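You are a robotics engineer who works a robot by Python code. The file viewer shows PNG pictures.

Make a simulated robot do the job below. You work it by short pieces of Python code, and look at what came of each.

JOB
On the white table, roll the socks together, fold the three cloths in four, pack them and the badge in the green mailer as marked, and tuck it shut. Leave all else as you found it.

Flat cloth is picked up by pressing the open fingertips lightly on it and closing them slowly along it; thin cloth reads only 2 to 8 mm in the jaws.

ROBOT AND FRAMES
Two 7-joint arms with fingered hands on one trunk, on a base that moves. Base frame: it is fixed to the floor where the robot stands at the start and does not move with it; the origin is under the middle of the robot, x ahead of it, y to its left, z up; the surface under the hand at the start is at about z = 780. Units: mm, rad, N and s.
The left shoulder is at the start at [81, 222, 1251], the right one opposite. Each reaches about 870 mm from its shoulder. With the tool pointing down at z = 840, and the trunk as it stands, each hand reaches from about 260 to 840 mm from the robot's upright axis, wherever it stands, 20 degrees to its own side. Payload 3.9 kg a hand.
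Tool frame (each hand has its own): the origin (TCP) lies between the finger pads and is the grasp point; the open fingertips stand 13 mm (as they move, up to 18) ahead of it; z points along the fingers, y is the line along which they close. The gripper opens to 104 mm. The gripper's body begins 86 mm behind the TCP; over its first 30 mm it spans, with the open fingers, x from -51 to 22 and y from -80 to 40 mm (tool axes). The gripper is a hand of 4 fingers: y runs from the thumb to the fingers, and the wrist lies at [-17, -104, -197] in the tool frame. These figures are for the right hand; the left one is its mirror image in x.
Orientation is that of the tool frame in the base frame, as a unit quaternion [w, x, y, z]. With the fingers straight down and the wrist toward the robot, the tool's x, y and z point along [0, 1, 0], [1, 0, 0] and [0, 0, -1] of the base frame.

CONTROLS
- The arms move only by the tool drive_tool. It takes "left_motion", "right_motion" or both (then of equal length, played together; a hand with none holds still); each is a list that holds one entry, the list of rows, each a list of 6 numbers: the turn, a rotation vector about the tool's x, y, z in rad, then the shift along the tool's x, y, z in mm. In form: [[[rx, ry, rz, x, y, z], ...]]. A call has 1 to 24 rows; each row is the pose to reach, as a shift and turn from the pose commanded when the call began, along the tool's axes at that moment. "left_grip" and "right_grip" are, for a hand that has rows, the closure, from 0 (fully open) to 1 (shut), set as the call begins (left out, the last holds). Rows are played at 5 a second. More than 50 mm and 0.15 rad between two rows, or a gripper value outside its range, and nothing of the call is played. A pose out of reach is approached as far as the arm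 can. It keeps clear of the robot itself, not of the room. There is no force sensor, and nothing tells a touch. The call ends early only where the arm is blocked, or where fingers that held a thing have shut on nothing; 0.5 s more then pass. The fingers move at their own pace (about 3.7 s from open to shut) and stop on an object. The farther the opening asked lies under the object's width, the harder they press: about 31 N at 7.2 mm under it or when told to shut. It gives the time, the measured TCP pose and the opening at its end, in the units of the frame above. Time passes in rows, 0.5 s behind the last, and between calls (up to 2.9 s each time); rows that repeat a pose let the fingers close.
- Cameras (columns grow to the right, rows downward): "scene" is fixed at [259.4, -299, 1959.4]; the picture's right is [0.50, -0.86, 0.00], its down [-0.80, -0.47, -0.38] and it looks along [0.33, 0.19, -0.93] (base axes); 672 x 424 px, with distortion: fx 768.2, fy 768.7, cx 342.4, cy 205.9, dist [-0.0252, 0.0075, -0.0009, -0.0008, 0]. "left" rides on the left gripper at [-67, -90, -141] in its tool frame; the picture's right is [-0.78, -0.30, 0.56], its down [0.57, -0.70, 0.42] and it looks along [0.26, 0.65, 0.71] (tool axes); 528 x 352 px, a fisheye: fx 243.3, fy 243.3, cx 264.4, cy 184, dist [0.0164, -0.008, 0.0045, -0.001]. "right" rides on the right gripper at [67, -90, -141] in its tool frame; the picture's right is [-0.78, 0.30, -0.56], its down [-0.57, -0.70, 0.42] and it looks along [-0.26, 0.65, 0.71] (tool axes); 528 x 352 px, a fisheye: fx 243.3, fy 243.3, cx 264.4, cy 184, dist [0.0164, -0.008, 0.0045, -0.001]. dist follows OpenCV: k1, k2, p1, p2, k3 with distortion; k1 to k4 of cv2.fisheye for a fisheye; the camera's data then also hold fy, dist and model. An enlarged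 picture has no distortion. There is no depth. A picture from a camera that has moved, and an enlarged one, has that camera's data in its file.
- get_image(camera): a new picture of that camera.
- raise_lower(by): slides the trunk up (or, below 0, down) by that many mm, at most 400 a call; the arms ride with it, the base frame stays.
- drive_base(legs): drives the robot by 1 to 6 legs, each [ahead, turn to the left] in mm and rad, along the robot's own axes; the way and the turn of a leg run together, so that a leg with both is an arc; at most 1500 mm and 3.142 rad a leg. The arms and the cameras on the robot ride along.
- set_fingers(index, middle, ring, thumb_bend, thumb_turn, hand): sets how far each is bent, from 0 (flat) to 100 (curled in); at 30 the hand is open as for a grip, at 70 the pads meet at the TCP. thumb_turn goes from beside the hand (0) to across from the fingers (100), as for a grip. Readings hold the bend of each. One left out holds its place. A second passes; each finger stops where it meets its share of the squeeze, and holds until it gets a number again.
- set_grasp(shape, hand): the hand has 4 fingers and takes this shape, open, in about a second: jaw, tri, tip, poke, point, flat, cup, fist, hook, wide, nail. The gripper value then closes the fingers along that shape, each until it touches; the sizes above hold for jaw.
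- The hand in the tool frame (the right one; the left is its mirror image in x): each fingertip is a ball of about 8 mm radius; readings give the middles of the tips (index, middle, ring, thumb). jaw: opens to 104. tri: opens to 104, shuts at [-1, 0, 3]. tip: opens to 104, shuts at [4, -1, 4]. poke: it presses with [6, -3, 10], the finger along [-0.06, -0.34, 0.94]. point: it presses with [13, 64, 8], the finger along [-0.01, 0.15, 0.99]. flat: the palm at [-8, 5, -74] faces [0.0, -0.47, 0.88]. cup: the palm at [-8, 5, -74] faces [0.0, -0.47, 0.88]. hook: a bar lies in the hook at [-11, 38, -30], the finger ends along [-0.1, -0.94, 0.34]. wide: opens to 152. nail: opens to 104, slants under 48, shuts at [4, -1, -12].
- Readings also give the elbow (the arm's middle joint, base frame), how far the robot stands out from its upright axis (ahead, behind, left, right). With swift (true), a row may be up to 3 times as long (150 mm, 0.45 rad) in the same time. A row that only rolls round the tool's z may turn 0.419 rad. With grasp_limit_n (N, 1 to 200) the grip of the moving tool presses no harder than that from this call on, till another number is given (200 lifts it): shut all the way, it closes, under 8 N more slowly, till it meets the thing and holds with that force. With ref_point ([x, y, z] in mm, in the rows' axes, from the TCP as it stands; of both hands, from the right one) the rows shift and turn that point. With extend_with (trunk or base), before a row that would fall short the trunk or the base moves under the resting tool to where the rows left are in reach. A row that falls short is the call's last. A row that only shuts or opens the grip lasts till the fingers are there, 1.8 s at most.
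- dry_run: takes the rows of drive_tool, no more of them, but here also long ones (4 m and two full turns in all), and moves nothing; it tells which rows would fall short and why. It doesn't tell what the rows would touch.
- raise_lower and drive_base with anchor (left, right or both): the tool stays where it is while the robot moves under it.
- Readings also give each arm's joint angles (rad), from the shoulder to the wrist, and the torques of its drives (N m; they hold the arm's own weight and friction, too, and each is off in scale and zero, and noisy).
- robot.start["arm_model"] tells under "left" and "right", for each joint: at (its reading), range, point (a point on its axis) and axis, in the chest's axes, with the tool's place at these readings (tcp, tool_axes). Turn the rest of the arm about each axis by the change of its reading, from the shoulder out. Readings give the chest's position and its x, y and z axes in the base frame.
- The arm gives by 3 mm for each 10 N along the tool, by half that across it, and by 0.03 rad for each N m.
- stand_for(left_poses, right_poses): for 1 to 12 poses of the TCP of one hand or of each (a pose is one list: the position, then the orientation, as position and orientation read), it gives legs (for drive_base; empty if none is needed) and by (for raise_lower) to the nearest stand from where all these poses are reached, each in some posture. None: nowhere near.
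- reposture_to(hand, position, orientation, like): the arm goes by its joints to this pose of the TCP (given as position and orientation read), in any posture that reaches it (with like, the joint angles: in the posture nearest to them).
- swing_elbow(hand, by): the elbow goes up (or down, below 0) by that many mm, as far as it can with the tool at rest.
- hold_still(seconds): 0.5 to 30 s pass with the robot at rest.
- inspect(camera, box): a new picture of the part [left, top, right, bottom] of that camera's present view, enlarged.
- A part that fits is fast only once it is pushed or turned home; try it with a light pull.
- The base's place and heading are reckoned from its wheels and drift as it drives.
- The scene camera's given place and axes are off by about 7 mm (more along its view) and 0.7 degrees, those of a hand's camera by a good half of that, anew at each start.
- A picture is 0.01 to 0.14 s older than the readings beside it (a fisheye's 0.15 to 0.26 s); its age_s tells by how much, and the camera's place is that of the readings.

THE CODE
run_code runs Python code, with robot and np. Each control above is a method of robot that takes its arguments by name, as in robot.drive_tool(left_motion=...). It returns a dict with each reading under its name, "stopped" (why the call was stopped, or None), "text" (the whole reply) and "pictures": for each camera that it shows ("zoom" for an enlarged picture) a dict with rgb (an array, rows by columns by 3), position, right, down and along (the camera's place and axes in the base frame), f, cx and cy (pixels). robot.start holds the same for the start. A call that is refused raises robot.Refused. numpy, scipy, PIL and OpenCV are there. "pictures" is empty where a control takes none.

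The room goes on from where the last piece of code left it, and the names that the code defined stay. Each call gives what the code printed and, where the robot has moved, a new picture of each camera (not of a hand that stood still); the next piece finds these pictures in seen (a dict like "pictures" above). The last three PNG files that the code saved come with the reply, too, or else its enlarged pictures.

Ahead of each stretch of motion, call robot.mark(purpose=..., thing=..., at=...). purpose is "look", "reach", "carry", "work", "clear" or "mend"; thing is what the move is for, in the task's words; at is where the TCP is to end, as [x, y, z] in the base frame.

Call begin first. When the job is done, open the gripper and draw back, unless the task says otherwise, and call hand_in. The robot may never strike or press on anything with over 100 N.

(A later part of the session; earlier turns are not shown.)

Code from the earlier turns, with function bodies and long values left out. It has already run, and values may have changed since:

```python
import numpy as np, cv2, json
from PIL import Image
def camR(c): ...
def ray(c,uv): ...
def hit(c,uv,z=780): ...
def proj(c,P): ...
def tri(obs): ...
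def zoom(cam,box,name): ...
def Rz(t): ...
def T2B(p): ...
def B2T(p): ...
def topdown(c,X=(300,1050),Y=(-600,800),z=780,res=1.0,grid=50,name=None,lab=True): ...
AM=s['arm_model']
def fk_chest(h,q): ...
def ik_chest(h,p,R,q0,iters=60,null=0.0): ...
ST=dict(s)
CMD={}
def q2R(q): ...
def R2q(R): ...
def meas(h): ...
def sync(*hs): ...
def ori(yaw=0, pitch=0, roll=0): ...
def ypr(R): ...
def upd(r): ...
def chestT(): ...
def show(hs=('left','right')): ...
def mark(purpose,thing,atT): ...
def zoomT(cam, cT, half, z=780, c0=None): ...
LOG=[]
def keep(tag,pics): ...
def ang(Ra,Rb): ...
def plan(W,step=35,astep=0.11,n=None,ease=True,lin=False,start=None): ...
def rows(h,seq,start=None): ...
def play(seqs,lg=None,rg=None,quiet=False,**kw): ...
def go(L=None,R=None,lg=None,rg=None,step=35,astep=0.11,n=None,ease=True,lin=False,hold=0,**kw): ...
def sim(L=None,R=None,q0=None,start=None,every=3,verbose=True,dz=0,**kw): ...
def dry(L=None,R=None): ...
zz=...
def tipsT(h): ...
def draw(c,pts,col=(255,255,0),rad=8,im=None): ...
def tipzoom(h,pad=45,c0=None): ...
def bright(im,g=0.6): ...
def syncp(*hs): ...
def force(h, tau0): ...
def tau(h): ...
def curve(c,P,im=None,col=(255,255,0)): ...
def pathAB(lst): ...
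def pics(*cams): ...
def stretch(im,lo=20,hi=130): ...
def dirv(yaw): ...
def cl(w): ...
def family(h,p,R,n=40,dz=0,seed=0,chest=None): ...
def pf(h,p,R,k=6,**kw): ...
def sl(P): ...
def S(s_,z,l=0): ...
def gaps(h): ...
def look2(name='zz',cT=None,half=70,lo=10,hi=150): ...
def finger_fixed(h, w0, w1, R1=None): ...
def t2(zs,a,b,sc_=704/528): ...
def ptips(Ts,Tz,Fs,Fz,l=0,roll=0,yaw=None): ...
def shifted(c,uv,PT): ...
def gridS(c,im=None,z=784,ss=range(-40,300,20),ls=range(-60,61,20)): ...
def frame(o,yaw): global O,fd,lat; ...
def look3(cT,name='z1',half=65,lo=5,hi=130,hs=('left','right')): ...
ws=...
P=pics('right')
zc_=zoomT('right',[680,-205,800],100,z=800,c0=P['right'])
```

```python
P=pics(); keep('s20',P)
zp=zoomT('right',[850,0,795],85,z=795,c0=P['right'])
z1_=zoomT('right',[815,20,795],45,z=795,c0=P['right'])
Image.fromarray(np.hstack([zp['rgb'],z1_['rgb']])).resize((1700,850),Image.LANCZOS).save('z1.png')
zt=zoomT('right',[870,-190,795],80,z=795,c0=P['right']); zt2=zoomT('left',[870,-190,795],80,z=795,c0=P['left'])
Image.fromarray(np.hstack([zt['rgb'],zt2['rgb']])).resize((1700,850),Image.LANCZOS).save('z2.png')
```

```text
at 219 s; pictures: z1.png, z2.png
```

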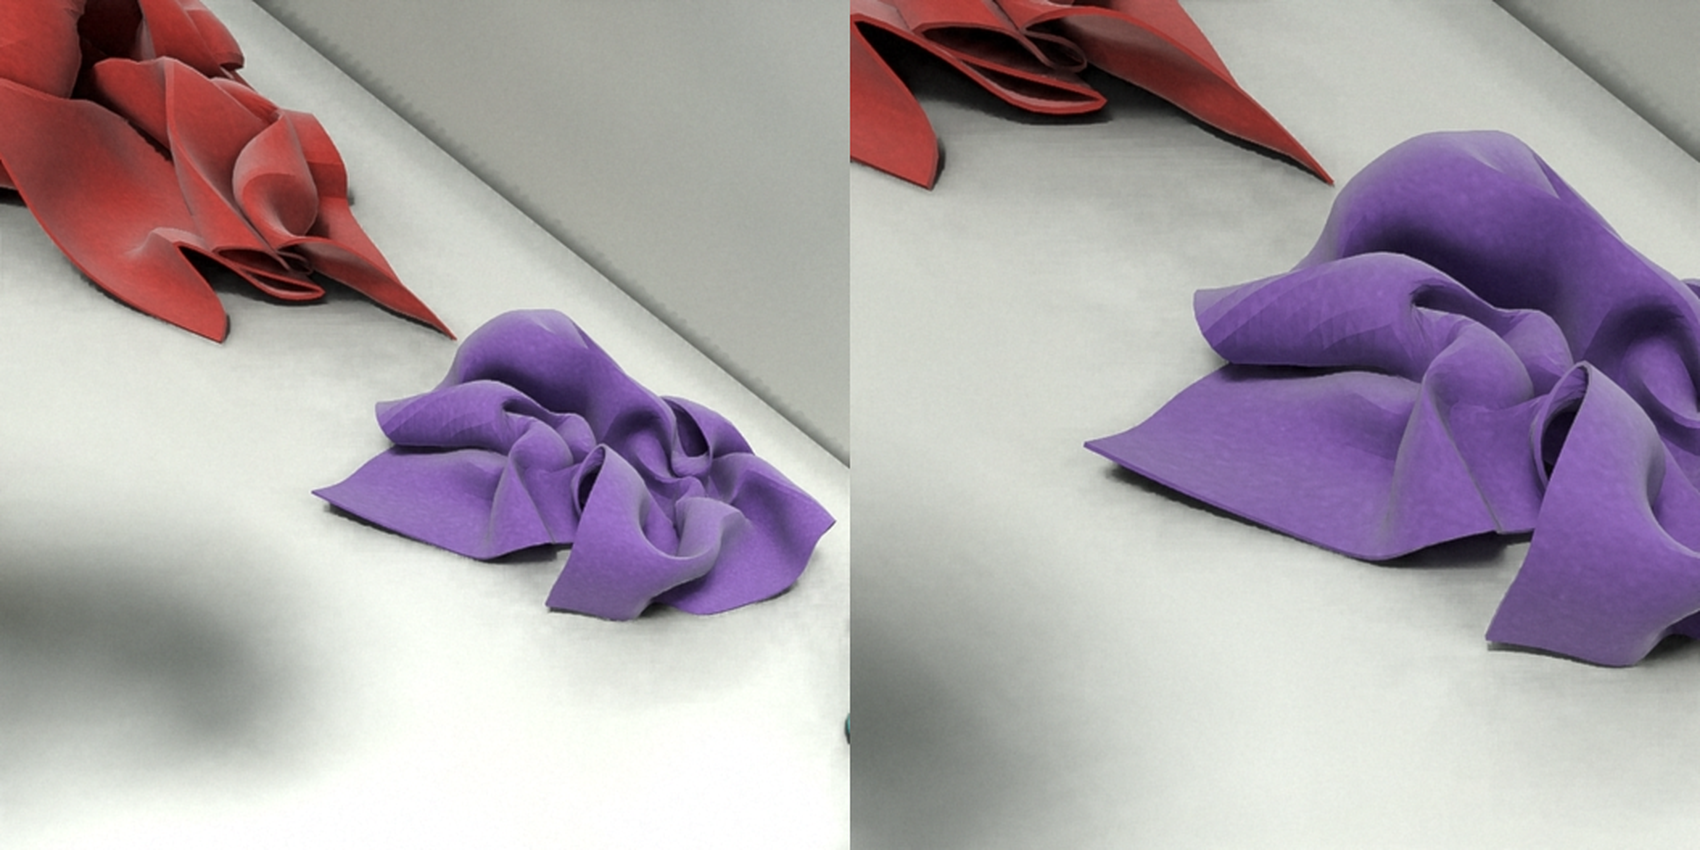

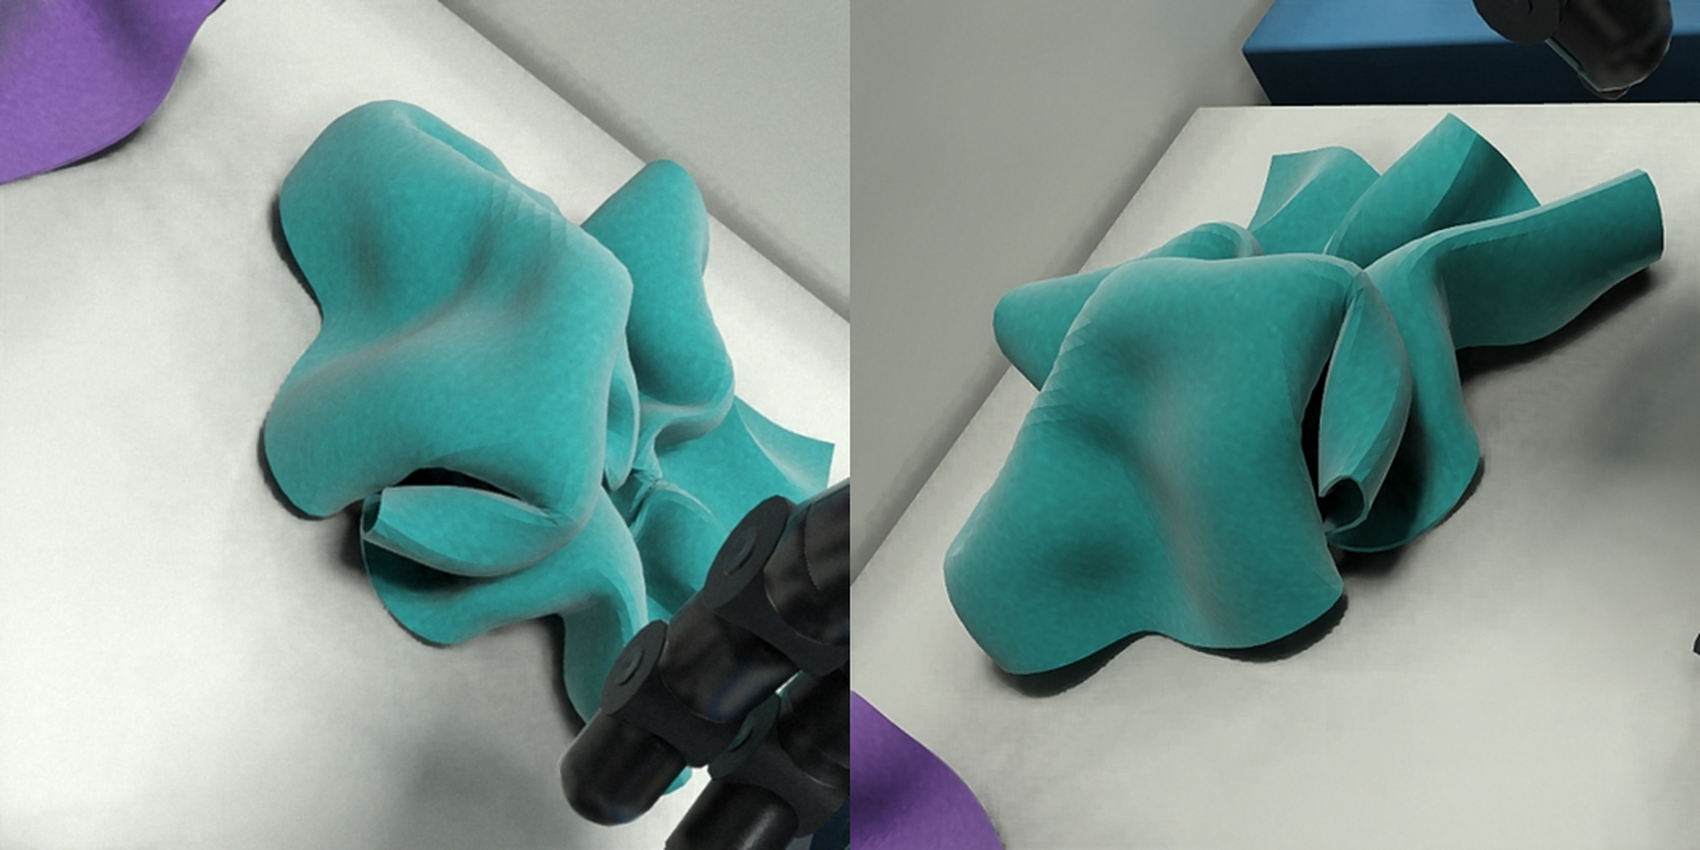

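```python
k=528/850
for nm,uv,z in(('A tip',(1085-850,443),788),('A right edge',(1385-850,558),782),('A left edge',(1230-850,365),784),('B tip',(1487-850,637),783),('B right',(1635-850,665),782)):
    print(nm,B2T(hit(z1_,np.array(uv)*k,z)))
# same tip in the earlier left picture
zl_=zz if False else None
for tag,cam,c,pose in LOG:
    if tag in('s2',) and cam=='left': print('left cam A',B2T(hit(c,[304,233],788)),'B',B2T(hit(c,[342,199],783)))
def seg_pts(a,b,n=12): return np.linspace(a,b,n)
def poly_pts(poly,res=12):
    poly=np.array(poly,float); out=[]
    for a,b in zip(poly,np.roll(poly,-1,0)): out+=list(np.linspace(a,b,max(2,int(np.linalg.norm(b-a)/res))))
    return np.array(out)
LX=583
lid=poly_pts([[LX,201,862],[LX,150,900],[LX,126,960],[LX,124,1008],[LX,200,1045],[LX,214,1122],[LX,500,1122],[LX,520,1045],[LX,596,1008],[LX,590,950],[LX,520,862]])
lid=np.vstack([lid]+[[[LX,y,z] for y in range(210,520,25) for z in range(870,1120,25)]])
walls=poly_pts([[400,188,862],[LX,188,862],[LX,530,862],[400,530,862]])
cab=np.vstack([poly_pts([[90,345,965],[-300,345,965],[-300,790,965],[90,790,965]],25),[[x,y,990] for x in range(-100,60,25) for y in range(370,520,25)],poly_pts([[150,380,925],[150,750,925]],20)])
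OBS={'lid':lid,'walls':walls,'cab':cab}
def body(h,p,Rr,pts):
    c,Rc=chestT_; W=pts@Rc.T+c; sx=1 if h=='right' else -1
    T=lambda v:p+Rr@np.array([v[0]*sx,v[1],v[2]])
    parts=[('upper',seg_pts(W[1],W[3]),58),('fore',seg_pts(W[3],W[5]),48),('wrist',seg_pts(W[5],W[6],3),55),('palm',seg_pts(W[6],T([-13,-10,-80]),4),42),('cam',np.array([T([67,-90,-141])]),30),
      ('fing',np.vstack([seg_pts(T([x,35,-50]),T([x,12,0]),4) for x in(10,-35)]),14),('thumb',seg_pts(T([0,-55,-60]),T([0,-15,0]),4),18)]
    return parts
def clear(L=None,R=None,q0=None,start=None,dz=0,chest=None,show_=True,**kw):
    global chestT_
    W={h:w for h,w in(('left',L),('right',R)) if w is not None}
    sq=plan(W,start=start,**kw); c,Rc=chest or chestT(); c=c+[0,0,dz]; chestT_=(c,Rc); res={}; B={}
    for h,w in sq.items():
        q=np.array((q0 or {}).get(h,ST[h+'_joint angles'])); worst=0; mins={}; mg=9; B[h]=[]; rg=np.array(AM[h]['range'])
        for i,(p,Rr) in enumerate(w):
            q,ep,er,pts=ik_chest(h,Rc.T@(p-c),Rc.T@Rr,q); worst=max(worst,ep,er*200)
            m_=np.minimum(q-rg[:,0],rg[:,1]-q)
            if m_.min()<mg: mg=m_.min(); mj=(int(m_.argmin())+1,i)
            parts=body(h,p,Rr,pts); B[h].append(parts)
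            for on,ob in OBS.items():
                for nm,P_,r_ in parts:
                    d=np.linalg.norm(P_[:,None]-ob[None],axis=2).min()-r_
                    if d<mins.get(on,(1e9,))[0]: mins[on]=(round(float(d)),nm,i)
        res[h]=q
        if show_: print(h,'n',len(w),'ikerr',round(worst,1),'margin',round(mg,2),mj,mins,'q',np.round(q,2).tolist(),'elb',Rc@pts[3]+c)
    if len(B)==1:
        o='left' if 'right' in B else 'right'; qo=np.array((q0 or {}).get(o,ST[o+'_joint angles'])); pc,Ro,pts,_=fk_chest(o,qo)
        B[o]=[body(o,Rc@pc+c,Rc@Ro,pts)]*len(next(iter(B.values())))
    m=(1e9,)
    for i,(a,b) in enumerate(zip(B['left'],B['right'])):
        for n1,P1,r1 in a:
            for n2,P2,r2 in b:
                d=np.linalg.norm(P1[:,None]-P2[None],axis=2).min()-r1-r2
                if d<m[0]: m=(round(float(d)),n1,n2,i)
    if show_: print('arms',m)
    return res
for yw in(-25,-5,10):
    clear(L=[([740,30,870],ori(yw,5,-3)),([805,47,793],ori(yw,2,-3))])
```

```text
A tip [785.1  57.9 788. ]
A right edge [803.6  11.4 782. ]
A left edge [826.2  62.  784. ]
B tip [798.7 -15.9 783. ]
B right [815.4 -42.  782. ]
left cam A [769.7  62.  788. ] B [784.4 -21.3 783. ]
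left n 7 ikerr 0.1 margin 0.28 (3, 6) {'lid': (-12, 'fore', 4), 'walls': (139, 'wrist', 6), 'cab': (309, 'upper', 6)} q [1.33, 0.52, -2.28, 0.9, 0.55, 0.08, 1.72] elb [ 452.1  211.  1196.2]
arms (101, 'cam', 'cam', 1)
left n 8 ikerr 0.2 margin 0.37 (3, 0) {'lid': (5, 'fore', 7), 'walls': (142, 'wrist', 7), 'cab': (309, 'upper', 7)} q [1.33, 0.54, -2.17, 1.05, 0.66, -0.3, 1.81] elb [ 452.6  213.6 1200.7]
arms (71, 'cam', 'cam', 3)
left n 10 ikerr 0.1 margin 0.37 (3, 0) {'lid': (11, 'fore', 9), 'walls': (153, 'wrist', 9), 'cab': (309, 'upper', 9)} q [1.33, 0.51, -2.11, 1.07, 0.74, -0.55, 1.92] elb [ 453.5  203.6 1196.1]
arms (46, 'cam', 'cam', 5)
at 219 s; pictures: none, as the robot has not moved
```

```python
import inspect as _i
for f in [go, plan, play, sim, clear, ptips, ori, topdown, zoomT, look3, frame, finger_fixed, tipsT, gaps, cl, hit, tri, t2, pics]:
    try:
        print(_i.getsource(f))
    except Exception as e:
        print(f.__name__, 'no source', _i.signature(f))
show()
print(OBS)
```

```text
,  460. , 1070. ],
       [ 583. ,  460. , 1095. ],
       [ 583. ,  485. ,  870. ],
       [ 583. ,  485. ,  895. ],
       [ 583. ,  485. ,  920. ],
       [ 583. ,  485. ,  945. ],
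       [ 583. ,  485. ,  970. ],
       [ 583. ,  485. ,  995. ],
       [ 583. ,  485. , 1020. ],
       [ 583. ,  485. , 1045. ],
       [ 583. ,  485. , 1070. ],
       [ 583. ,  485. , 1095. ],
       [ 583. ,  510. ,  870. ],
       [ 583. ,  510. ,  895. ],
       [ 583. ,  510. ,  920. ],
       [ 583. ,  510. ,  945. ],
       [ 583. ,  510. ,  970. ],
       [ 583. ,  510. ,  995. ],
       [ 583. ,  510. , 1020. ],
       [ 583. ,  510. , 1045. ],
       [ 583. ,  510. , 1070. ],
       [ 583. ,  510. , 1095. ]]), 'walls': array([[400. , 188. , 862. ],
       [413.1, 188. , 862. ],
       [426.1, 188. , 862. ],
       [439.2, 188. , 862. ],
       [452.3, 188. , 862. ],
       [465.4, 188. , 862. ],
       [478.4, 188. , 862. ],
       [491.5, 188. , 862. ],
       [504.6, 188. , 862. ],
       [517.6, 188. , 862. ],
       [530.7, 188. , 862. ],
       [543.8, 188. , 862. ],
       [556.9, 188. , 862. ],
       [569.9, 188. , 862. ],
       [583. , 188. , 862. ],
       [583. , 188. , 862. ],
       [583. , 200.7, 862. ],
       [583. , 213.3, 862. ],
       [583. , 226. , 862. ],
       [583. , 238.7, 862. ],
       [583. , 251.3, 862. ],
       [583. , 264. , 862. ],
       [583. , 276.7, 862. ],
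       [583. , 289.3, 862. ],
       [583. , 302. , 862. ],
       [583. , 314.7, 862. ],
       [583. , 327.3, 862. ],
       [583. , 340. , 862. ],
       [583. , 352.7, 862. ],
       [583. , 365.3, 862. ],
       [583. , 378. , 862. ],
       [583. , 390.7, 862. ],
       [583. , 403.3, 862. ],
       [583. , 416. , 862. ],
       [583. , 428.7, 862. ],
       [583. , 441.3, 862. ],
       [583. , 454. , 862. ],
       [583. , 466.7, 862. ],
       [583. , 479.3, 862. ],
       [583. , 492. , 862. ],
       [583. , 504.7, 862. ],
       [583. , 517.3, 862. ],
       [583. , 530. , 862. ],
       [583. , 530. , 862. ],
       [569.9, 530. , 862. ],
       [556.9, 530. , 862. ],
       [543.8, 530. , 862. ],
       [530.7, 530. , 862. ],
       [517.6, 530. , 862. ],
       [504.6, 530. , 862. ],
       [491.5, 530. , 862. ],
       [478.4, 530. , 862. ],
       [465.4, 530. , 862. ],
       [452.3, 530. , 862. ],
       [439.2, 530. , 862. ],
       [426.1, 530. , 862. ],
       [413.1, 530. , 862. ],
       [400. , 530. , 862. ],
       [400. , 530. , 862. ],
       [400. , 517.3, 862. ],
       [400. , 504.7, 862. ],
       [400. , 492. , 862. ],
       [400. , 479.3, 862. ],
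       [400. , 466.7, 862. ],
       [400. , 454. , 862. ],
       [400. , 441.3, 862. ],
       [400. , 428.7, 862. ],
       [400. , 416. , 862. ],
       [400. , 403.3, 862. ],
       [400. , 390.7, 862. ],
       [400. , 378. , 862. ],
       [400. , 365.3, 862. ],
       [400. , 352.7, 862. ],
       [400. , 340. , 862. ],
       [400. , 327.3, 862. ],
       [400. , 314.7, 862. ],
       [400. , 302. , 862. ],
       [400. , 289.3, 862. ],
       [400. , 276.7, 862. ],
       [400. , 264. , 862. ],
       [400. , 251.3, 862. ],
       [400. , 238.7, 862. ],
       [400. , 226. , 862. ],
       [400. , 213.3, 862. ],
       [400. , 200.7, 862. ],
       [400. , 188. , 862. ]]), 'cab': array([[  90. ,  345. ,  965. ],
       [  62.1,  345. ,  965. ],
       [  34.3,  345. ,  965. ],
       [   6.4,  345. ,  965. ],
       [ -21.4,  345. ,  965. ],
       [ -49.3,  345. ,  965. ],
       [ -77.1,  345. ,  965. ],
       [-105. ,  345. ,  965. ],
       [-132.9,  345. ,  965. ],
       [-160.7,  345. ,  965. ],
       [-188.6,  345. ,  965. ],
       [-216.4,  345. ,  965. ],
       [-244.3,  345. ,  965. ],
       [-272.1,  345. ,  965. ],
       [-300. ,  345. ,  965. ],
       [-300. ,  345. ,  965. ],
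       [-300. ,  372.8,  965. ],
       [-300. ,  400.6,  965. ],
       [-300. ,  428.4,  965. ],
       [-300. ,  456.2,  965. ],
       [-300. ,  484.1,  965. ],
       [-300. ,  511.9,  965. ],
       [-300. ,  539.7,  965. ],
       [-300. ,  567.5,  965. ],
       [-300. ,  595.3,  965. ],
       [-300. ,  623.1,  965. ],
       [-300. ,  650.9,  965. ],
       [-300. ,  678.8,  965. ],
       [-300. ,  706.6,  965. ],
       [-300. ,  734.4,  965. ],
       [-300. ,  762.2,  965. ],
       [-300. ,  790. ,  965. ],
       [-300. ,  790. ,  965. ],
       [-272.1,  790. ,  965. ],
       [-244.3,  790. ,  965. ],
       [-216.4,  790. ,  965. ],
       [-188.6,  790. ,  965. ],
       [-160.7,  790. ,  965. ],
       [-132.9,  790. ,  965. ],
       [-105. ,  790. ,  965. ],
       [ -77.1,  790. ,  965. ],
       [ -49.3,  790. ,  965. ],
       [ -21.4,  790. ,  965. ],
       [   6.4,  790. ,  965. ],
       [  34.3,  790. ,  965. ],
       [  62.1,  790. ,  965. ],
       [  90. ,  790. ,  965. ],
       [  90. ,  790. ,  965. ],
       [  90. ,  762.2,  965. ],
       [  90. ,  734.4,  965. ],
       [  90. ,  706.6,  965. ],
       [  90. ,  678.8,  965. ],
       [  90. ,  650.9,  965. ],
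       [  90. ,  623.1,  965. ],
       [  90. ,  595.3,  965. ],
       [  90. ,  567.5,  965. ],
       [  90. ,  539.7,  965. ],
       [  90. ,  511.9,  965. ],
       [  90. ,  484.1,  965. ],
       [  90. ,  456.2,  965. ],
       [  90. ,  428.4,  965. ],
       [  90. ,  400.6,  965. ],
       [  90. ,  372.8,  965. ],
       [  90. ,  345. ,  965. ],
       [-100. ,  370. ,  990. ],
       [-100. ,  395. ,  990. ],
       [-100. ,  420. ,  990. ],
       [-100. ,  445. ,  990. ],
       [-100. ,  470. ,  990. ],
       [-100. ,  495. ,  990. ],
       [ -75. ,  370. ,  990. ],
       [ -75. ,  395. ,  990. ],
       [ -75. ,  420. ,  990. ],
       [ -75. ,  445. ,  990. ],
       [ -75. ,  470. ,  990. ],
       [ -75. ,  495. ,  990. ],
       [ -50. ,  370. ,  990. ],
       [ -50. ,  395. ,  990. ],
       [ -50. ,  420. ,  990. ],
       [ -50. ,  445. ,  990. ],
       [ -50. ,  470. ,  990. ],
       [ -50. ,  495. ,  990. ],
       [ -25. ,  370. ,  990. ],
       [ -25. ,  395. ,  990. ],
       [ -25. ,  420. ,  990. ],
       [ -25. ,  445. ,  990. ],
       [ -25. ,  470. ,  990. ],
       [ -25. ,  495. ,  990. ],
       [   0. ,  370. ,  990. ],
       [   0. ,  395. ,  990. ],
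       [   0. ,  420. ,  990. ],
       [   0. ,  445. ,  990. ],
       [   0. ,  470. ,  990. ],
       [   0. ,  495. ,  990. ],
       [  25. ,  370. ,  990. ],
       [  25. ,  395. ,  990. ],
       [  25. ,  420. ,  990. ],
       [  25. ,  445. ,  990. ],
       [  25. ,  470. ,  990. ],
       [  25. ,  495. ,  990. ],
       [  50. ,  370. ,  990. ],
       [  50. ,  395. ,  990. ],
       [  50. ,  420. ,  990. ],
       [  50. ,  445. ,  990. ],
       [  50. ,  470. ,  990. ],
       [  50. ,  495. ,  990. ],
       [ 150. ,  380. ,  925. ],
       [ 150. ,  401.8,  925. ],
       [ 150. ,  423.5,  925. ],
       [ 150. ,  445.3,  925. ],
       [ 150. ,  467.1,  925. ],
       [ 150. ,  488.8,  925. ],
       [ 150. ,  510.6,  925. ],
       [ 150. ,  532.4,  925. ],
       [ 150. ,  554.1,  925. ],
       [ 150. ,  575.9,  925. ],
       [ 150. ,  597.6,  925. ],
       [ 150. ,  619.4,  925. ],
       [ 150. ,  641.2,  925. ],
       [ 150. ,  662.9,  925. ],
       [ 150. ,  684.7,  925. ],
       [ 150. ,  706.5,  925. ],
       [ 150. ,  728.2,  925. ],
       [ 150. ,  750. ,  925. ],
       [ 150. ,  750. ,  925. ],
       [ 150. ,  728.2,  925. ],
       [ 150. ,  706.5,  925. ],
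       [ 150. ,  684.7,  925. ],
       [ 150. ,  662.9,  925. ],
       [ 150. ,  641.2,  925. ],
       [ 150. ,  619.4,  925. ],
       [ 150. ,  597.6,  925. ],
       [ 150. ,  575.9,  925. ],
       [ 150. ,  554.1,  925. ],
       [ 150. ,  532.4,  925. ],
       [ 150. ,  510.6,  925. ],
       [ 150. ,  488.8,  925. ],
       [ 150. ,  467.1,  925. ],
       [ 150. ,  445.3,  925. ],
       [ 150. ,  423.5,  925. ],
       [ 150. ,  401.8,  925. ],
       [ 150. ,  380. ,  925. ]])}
at 219 s; pictures: none, as the robot has not moved
```

```python
import inspect as _i
show()
print(ST.keys())
```

```text
left p [645.5   9.6 904.6] ypr [-25.    0.    0.1] w 33.7 dcmd [ 0.5 -0.4 -0.4] elb [ 419.9  301.5 1322.8] q [1.65, 0.98, -2.21, 1.96, 0.39, -0.51, 1.76]
right p [ 705.  -215.   884.4] ypr [-4.1 -6.3  2. ] w 49.0 dcmd [ 0.   0.  -0.6] elb [ 307.7 -370.6 1022. ] q [0.48, 0.38, -0.53, 1.6, 0.25, -1.36, 0.72]
chest [  81.2  -63.2 1252.1] head -1.4 t 219.3 stopped None
dict_keys(['stopped', 'text', 'clock', 'left_position', 'left_orientation', 'left_gripper_width', 'left_shape', 'left_bend', 'left_fingertips', 'left_joint angles', 'left_joint torques', 'left_elbow', 'right_position', 'right_orientation', 'right_gripper_width', 'right_shape', 'right_bend', 'right_fingertips', 'right_joint angles', 'right_joint torques', 'right_elbow', 'trunk travel left (down, up)', 'robot x, y, heading', 'stands out', 'chest position', 'chest axes', 'pictures', 'arm_model', "left joints allow a turn about the tool's z of", "right joints allow a turn about the tool's z of", 'left hand out of reach, approached as far as the arm can'])
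at 219 s; pictures: none, as the robot has not moved
```

```python
P=pics('scene','left','right')
from PIL import Image
for k in P: Image.fromarray(P[k]['rgb']).resize((P[k]['rgb'].shape[1]*2,P[k]['rgb'].shape[0]*2),Image.LANCZOS).save(f'v_{k}.png')
```

```text
at 219 s; pictures: v_scene.png, v_left.png, v_right.png
```

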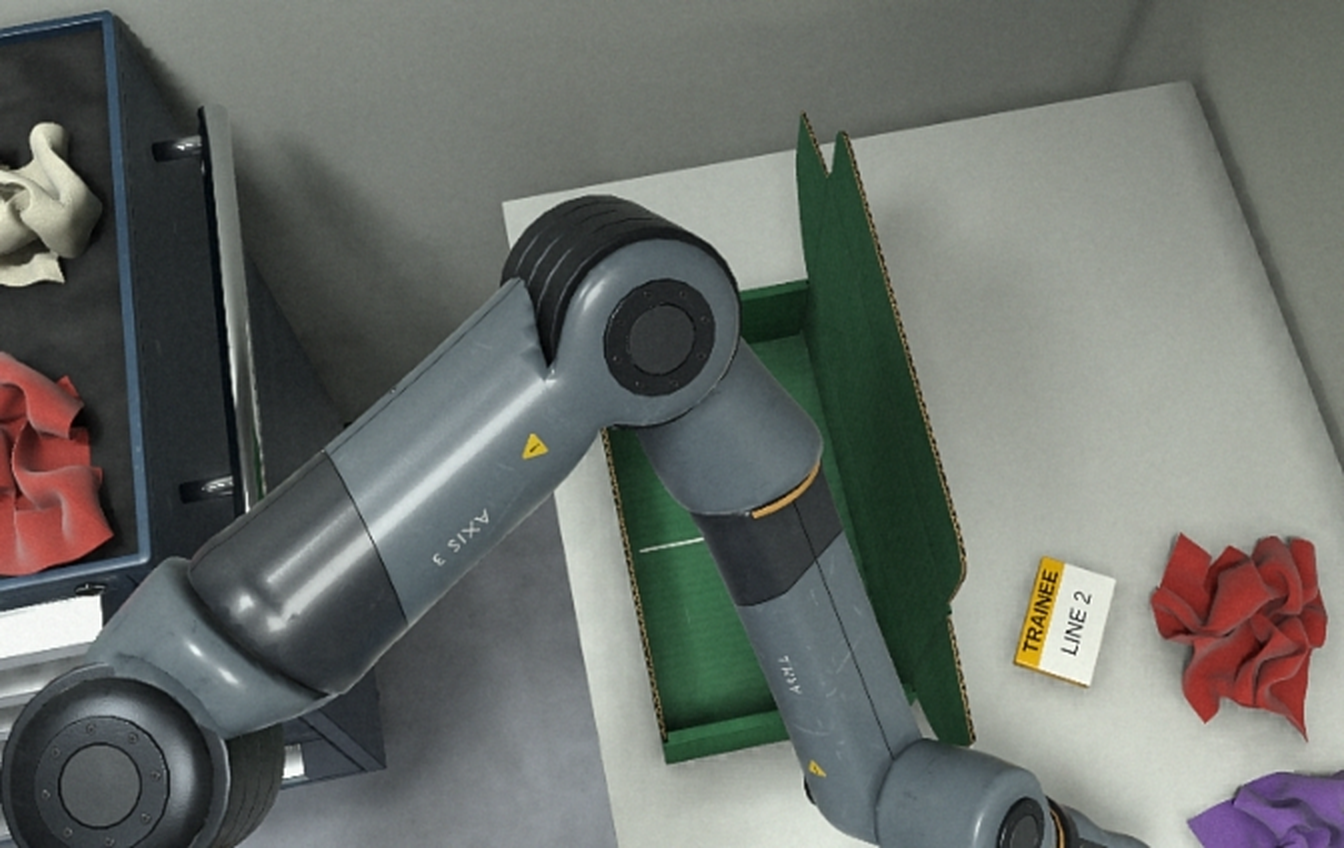

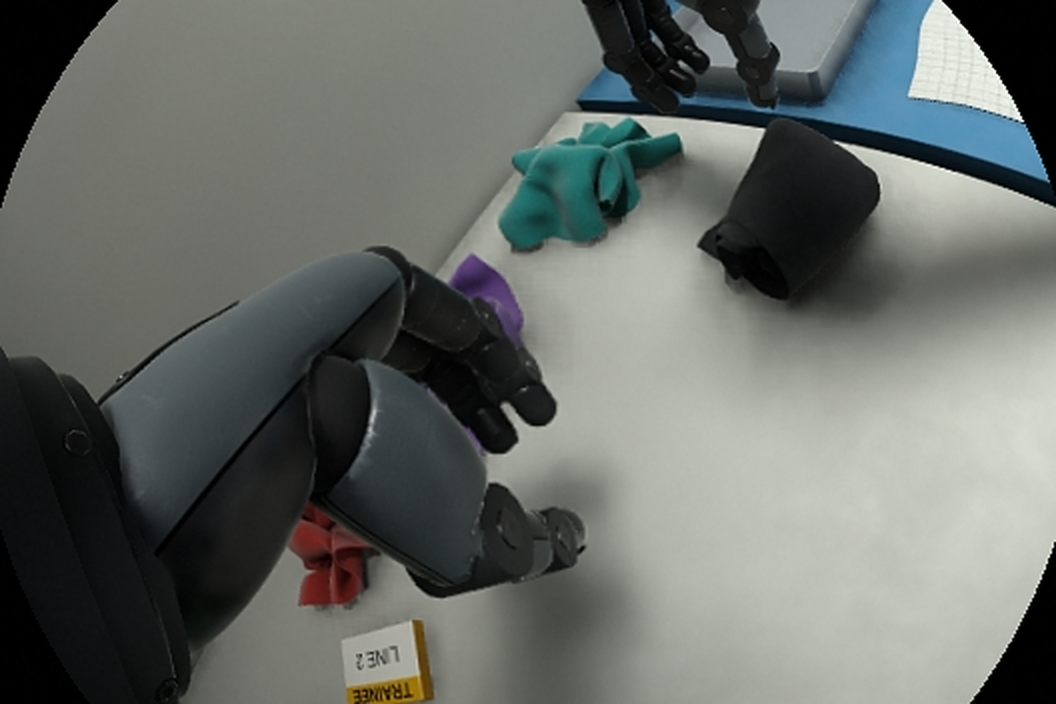

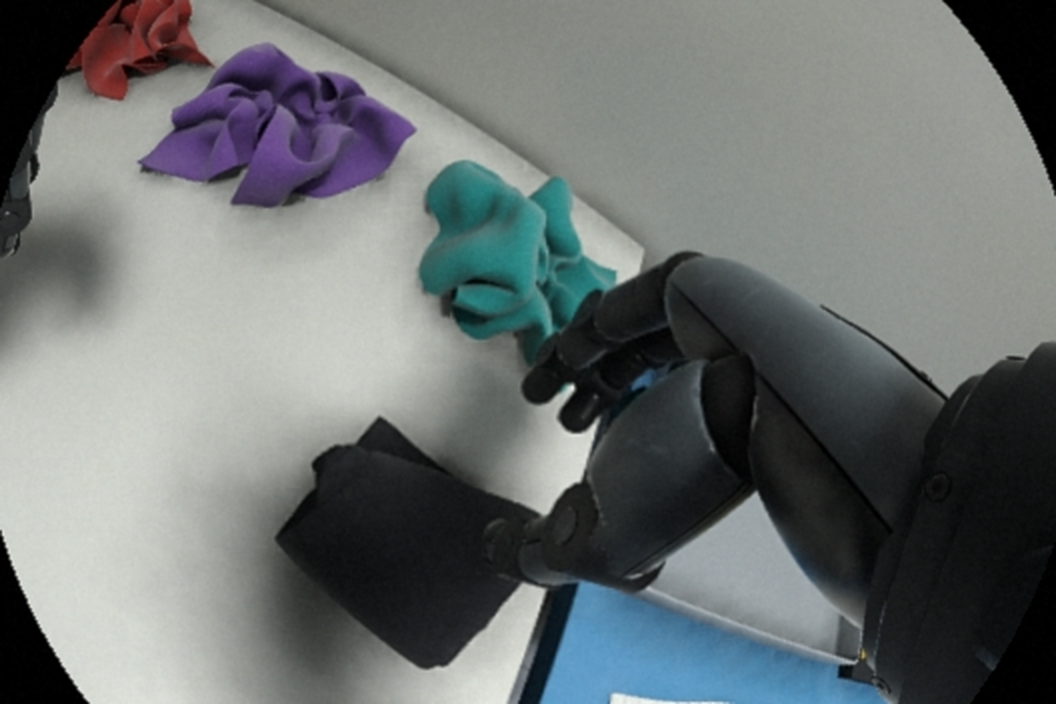

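```python
z=zoomT('right',(850,0),120,z=790,c0=P['right'])
Image.fromarray(z['rgb']).resize((1056,1056),Image.LANCZOS).save('z1.png')
a=topdown(z,X=(740,980),Y=(-130,130),z=785,res=0.33,grid=20)
b=topdown(P['scene'],X=(740,980),Y=(-130,130),z=785,res=0.33,grid=20)
Image.fromarray(np.hstack([a,b])).save('td.png')
for yaw in (10,20,30,40):
    d=dirv(yaw); l=np.array([-d[1],d[0],0])
    p=np.array([770,62,792.])+d*32-l*18
    print(yaw,p); clear(L=[(p+[-30,-5,50],ori(yaw,0,-3)),(p,ori(yaw,0,-3))])
```

```text
10 [804.6  49.8 792. ]
left n 9 ikerr 0.2 margin 0.36 (3, 0) {'lid': (16, 'fore', 8), 'walls': (155, 'wrist', 8), 'cab': (311, 'upper', 8)} q [1.35, 0.49, -2.15, 1.06, 0.85, -0.51, 1.87] elb [ 455.8  197.9 1201.7]
arms (67, 'cam', 'cam', 3)
20 [806.2  56.  792. ]
left n 10 ikerr 0.2 margin 0.36 (3, 0) {'lid': (19, 'fore', 9), 'walls': (160, 'wrist', 9), 'cab': (310, 'upper', 9)} q [1.34, 0.46, -2.12, 1.03, 0.91, -0.64, 1.94] elb [ 455.8  190.1 1196.7]
arms (61, 'cam', 'cam', 4)
30 [806.7  62.4 792. ]
left n 12 ikerr 0.1 margin 0.36 (3, 0) {'lid': (23, 'fore', 11), 'walls': (161, 'thumb', 1), 'cab': (310, 'upper', 11)} q [1.33, 0.42, -2.08, 0.99, 0.98, -0.77, 2.01] elb [ 455.3  180.1 1190.3]
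arms (57, 'cam', 'cam', 5)
40 [806.1  68.8 792. ]
left n 13 ikerr 0.1 margin 0.36 (3, 0) {'lid': (28, 'wrist', 1), 'walls': (154, 'fing', 3), 'cab': (310, 'upper', 12)} q [1.31, 0.38, -2.05, 0.93, 1.05, -0.88, 2.07] elb [ 453.9  167.7 1182.4]
arms (53, 'cam', 'cam', 6)
at 219 s; pictures: z1.png, td.png
```

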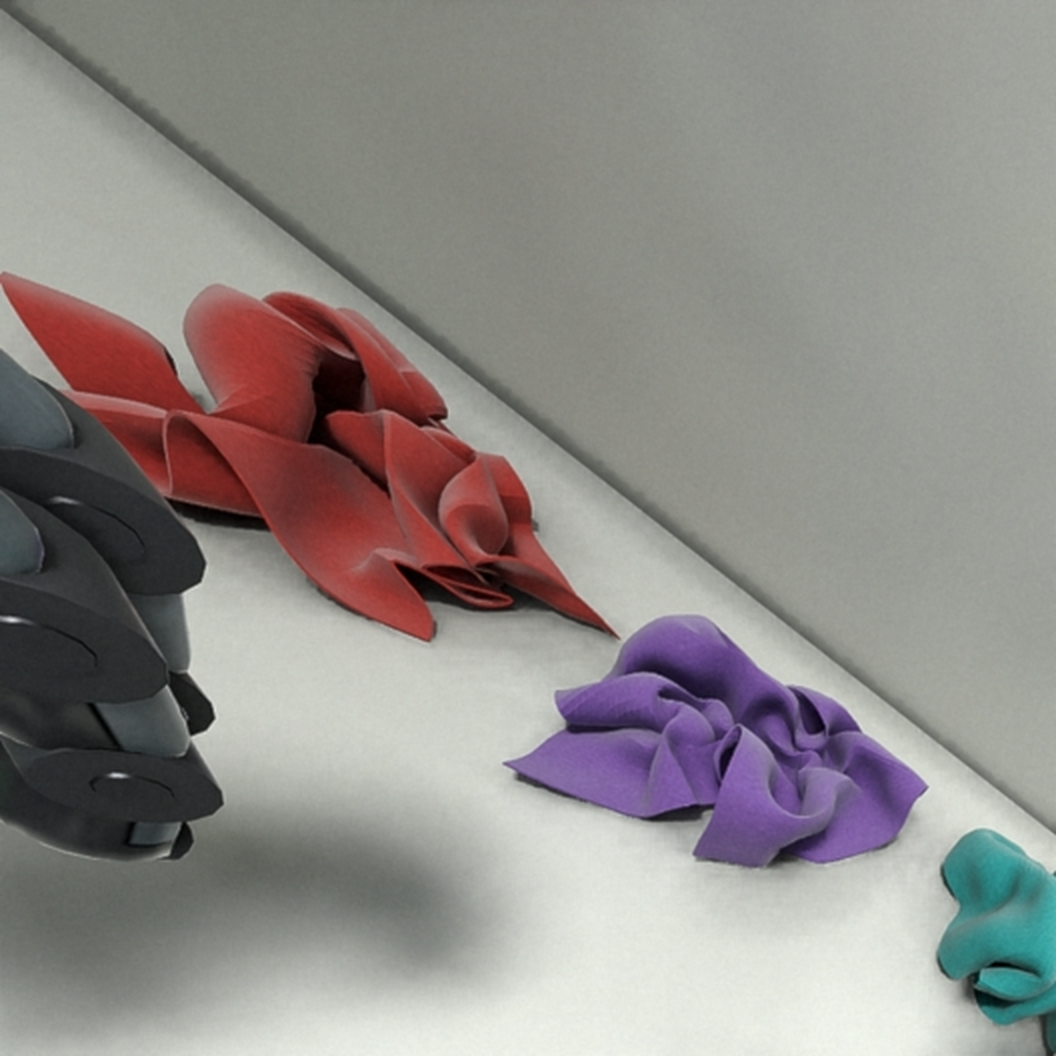

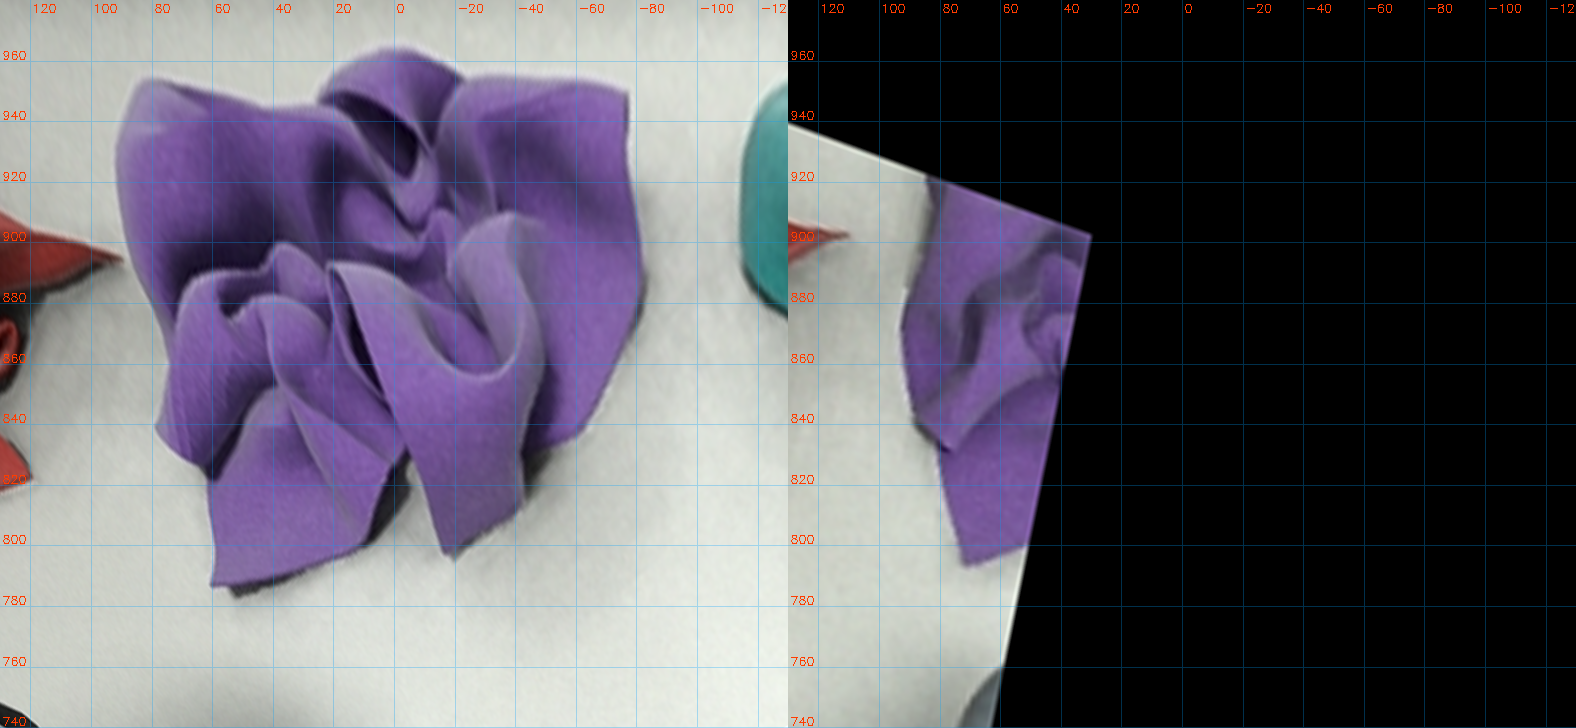

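```python
print(ST['left_fingertips'], ST['right_fingertips'])
frame((770,62),8)
pA,RA=ptips(7,787,52,788,l=-19,roll=-3)
print(pA,ypr(RA))
mark('reach','purple cloth',pA)
go(L=[(pA+[-35,-6,62],ori(4,0,-2)),(pA+[-4,0,32],RA)],lg=cl(29))
zs=look3((790,45,785),'z1',half=60,lo=0,hi=220)
Pq=pics('left','scene')
a=topdown(zs[0],X=(740,880),Y=(-40,120),z=783,res=0.22,grid=20)
Image.fromarray(a).save('td.png'); print(tipsT('left'))
```

```text
[[-8.5, 24.3, 3.1], [11.4, 24.9, 4.5], [32.2, 23.6, 0.2], [0.0, -25.7, 3.0]] [[9.7, 32.7, 4.8], [-12.2, 31.6, 3.4], [-32.1, 31.7, 0.2], [-0.4, -33.0, 3.4]]
[801.8  47.5 791. ] [ 8.   1.3 -3. ]
left p [798.   45.6 822.2] ypr [ 8.   0.8 -3.2] w 28.1 dcmd [ 0.3 -1.9 -0.8] elb [ 457.   216.5 1228.1] q [1.41, 0.58, -2.13, 1.21, 0.78, -0.55, 1.9]
chest [  81.1  -63.8 1252.3] head -1.4 t 221.2 stopped None
[[820.3  39.8 818.7]
 [818.8  59.7 818.1]
 [815.   79.1 820.8]
 [775.2  42.7 818.7]]
at 221 s; pictures: scene, left, z1.png, td.png
```

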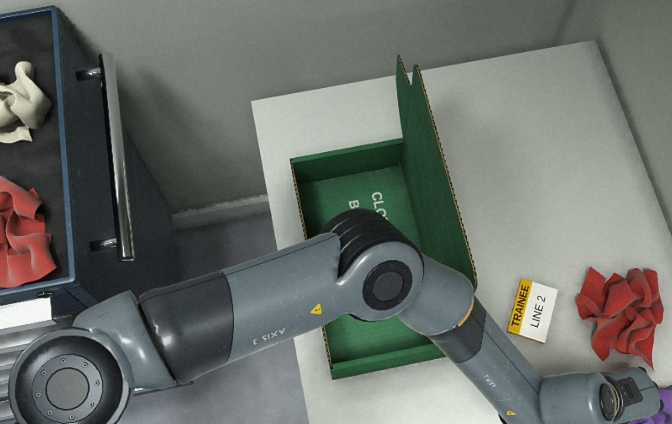

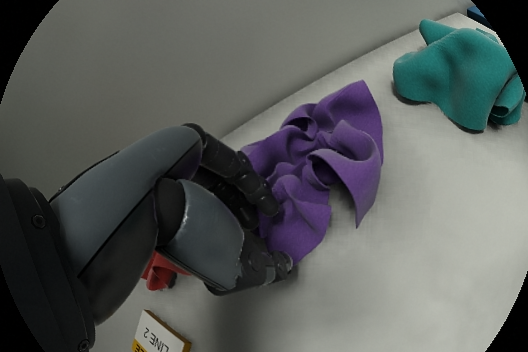

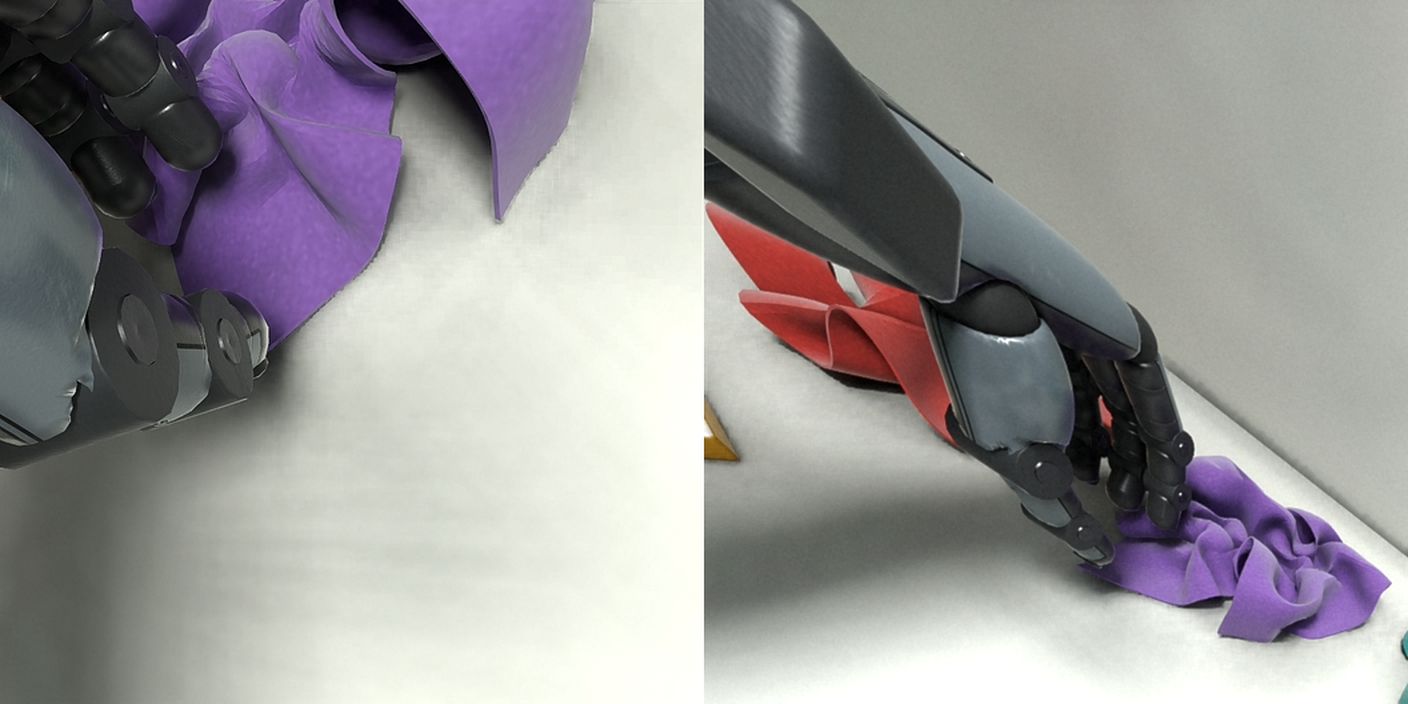

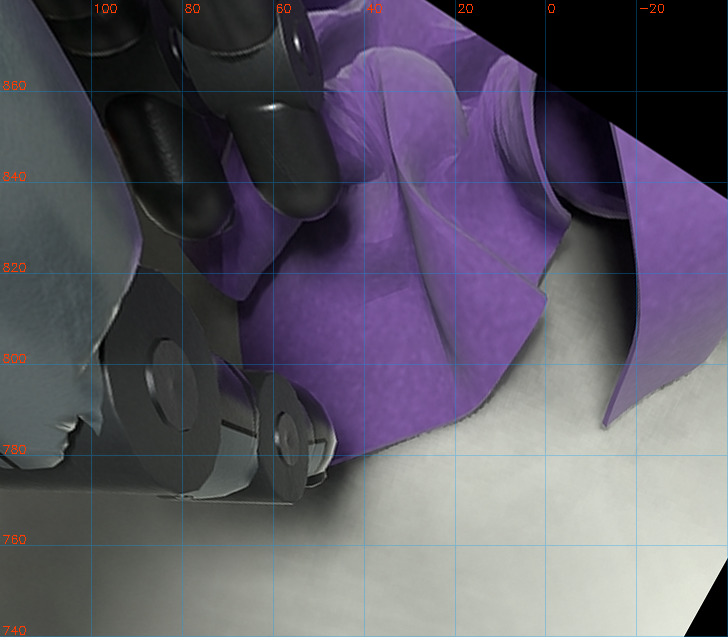

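```python
frame((779,43),2)
pA,RA=ptips(5.5,787,49.5,788,l=0,roll=-3)
mark('reach','purple cloth',pA)
go(L=[(pA+[0,0,10],RA),(pA,RA)],step=14,ease=False,hold=1)
print(tipsT('left'))
go(L=[(pA,RA)],n=1,hold=5,lg=1.0,grasp_limit_n=14)
print(gaps('left'),tipsT('left'))
mark('carry','purple cloth',pA+[-40,0,25])
go(L=[(pA+[-5,0,14],RA),(pA+[-40,0,28],RA)],step=18)
print(gaps('left'))
zs=look3((780,40,800),'z1',half=60,lo=0,hi=220)
```

```text
left p [806.8  44.5 794.5] ypr [ 2.   1.2 -2.9] w 28.3 dcmd [0.4 0.3 3.5] elb [ 454.2  204.4 1198.9] q [1.34, 0.51, -2.14, 1.04, 0.77, -0.42, 1.8]
chest [  79.6  -63.8 1252.6] head -1.4 t 222.3 stopped None
[[828.4  36.4 791.1]
 [827.5  55.3 791.2]
 [827.2  76.1 793.4]
 [783.9  44.  790.9]]
left p [807.9  44.7 794.2] ypr [ 2.   1.3 -2.9] w 0.0 dcmd [1.5 0.6 3.2] elb [ 454.2  204.4 1198.9] q [1.34, 0.51, -2.14, 1.04, 0.77, -0.42, 1.8]
chest [  80.3  -63.4 1252.4] head -1.4 t 225.4 stopped None
[-4.7  0.1 12.7] [[809.3  36.6 790.4]
 [815.5  55.4 790.8]
 [808.3  73.9 792.3]
 [802.7  45.7 790.7]]
left p [766.6  44.4 818.6] ypr [ 2.   1.1 -2.9] w 0.0 dcmd [ 0.2  0.3 -0.4] elb [ 449.5  244.6 1233. ] q [1.4, 0.68, -2.11, 1.36, 0.59, -0.54, 1.94]
chest [  81.2  -63.5 1252.7] head -1.4 t 226.7 stopped None
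[-4.5  0.1 12.7]
at 227 s; pictures: scene, left, z1.png
```

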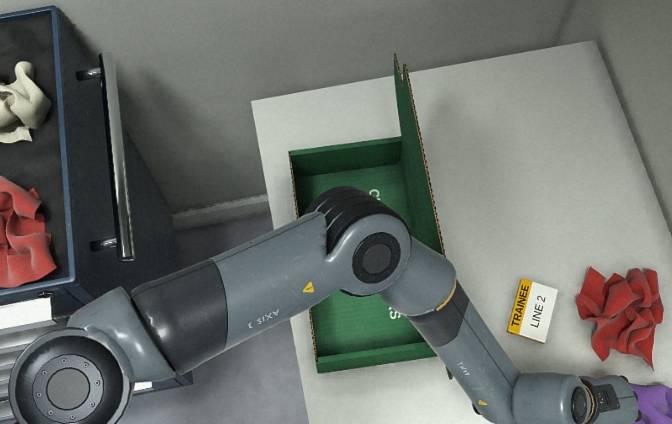

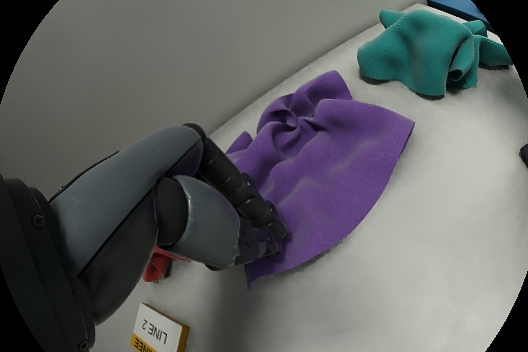

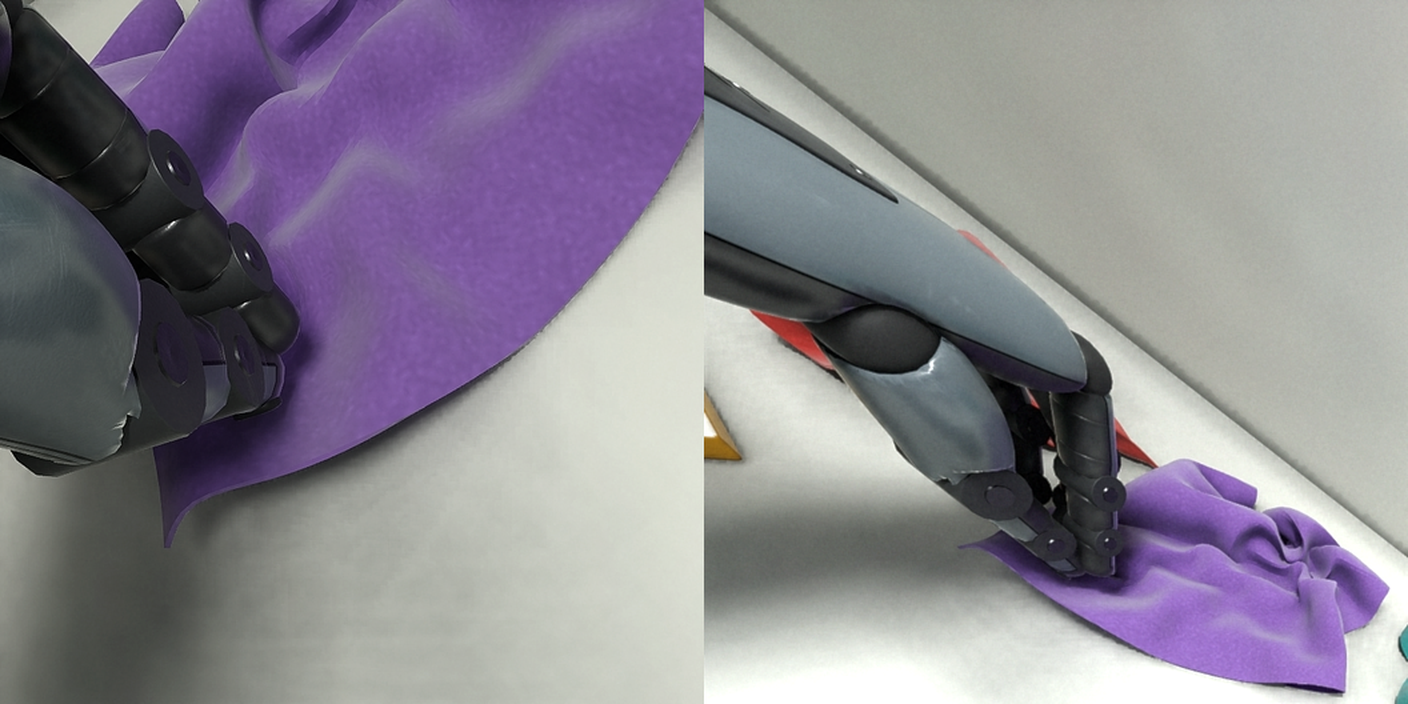

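```python
P=pics('scene','left','right')
z=robot.inspect(camera='scene',box=[380,240,600,424])['pictures']['zoom']
Image.fromarray(bright(z['rgb'],0.7)).resize((1056,int(1056*z['rgb'].shape[0]/z['rgb'].shape[1])),Image.LANCZOS).save('z1.png')
z2=robot.inspect(camera='right',box=[0,0,140,140])['pictures']['zoom']
Image.fromarray(bright(z2['rgb'],0.7)).resize((900,900),Image.LANCZOS).save('z2.png')
z3=robot.inspect(camera='left',box=[100,220,330,352])['pictures']['zoom']
Image.fromarray(bright(z3['rgb'],0.7)).resize((900,int(900*z3['rgb'].shape[0]/z3['rgb'].shape[1])),Image.LANCZOS).save('z3.png')
clear(L=[(CMD['left'][0]+[0,0,.1],None)])
c,Rc=chestT(); pc,Ro,pts,_=fk_chest('left',np.array(ST['left_joint angles'])); print(pts@Rc.T+c)
print(OBS['lid'][OBS['lid'][:,1]<200])
```

```text
left n 1 ikerr 0.0 margin 0.46 (3, 0) {'lid': (14, 'fore', 0), 'walls': (140, 'wrist', 0), 'cab': (312, 'upper', 0)} q [1.39, 0.68, -2.11, 1.36, 0.58, -0.54, 1.95] elb [ 449.7  244.7 1232.4]
arms (95, 'cam', 'cam', 0)
[[ 154.7   88.3 1252.8]
 [ 176.5  152.3 1269. ]
 [ 256.7  185.2 1265. ]
 [ 449.9  244.1 1232.7]
 [ 519.1  203.8 1152.9]
 [ 657.6   67.9 1012. ]
 [ 691.7   66.9  968.9]]
[[ 583.   188.2  871.5]
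 [ 583.   175.5  881. ]
 [ 583.   162.8  890.5]
 [ 583.   150.   900. ]
 [ 583.   150.   900. ]
 [ 583.   144.   915. ]
 [ 583.   138.   930. ]
 [ 583.   132.   945. ]
 [ 583.   126.   960. ]
 [ 583.   126.   960. ]
 [ 583.   125.3  976. ]
 [ 583.   124.7  992. ]
 [ 583.   124.  1008. ]
 [ 583.   124.  1008. ]
 [ 583.   136.7 1014.2]
 [ 583.   149.3 1020.3]
 [ 583.   162.  1026.5]
 [ 583.   174.7 1032.7]
 [ 583.   187.3 1038.8]]
at 227 s; pictures: z1.png, z2.png, z3.png
```

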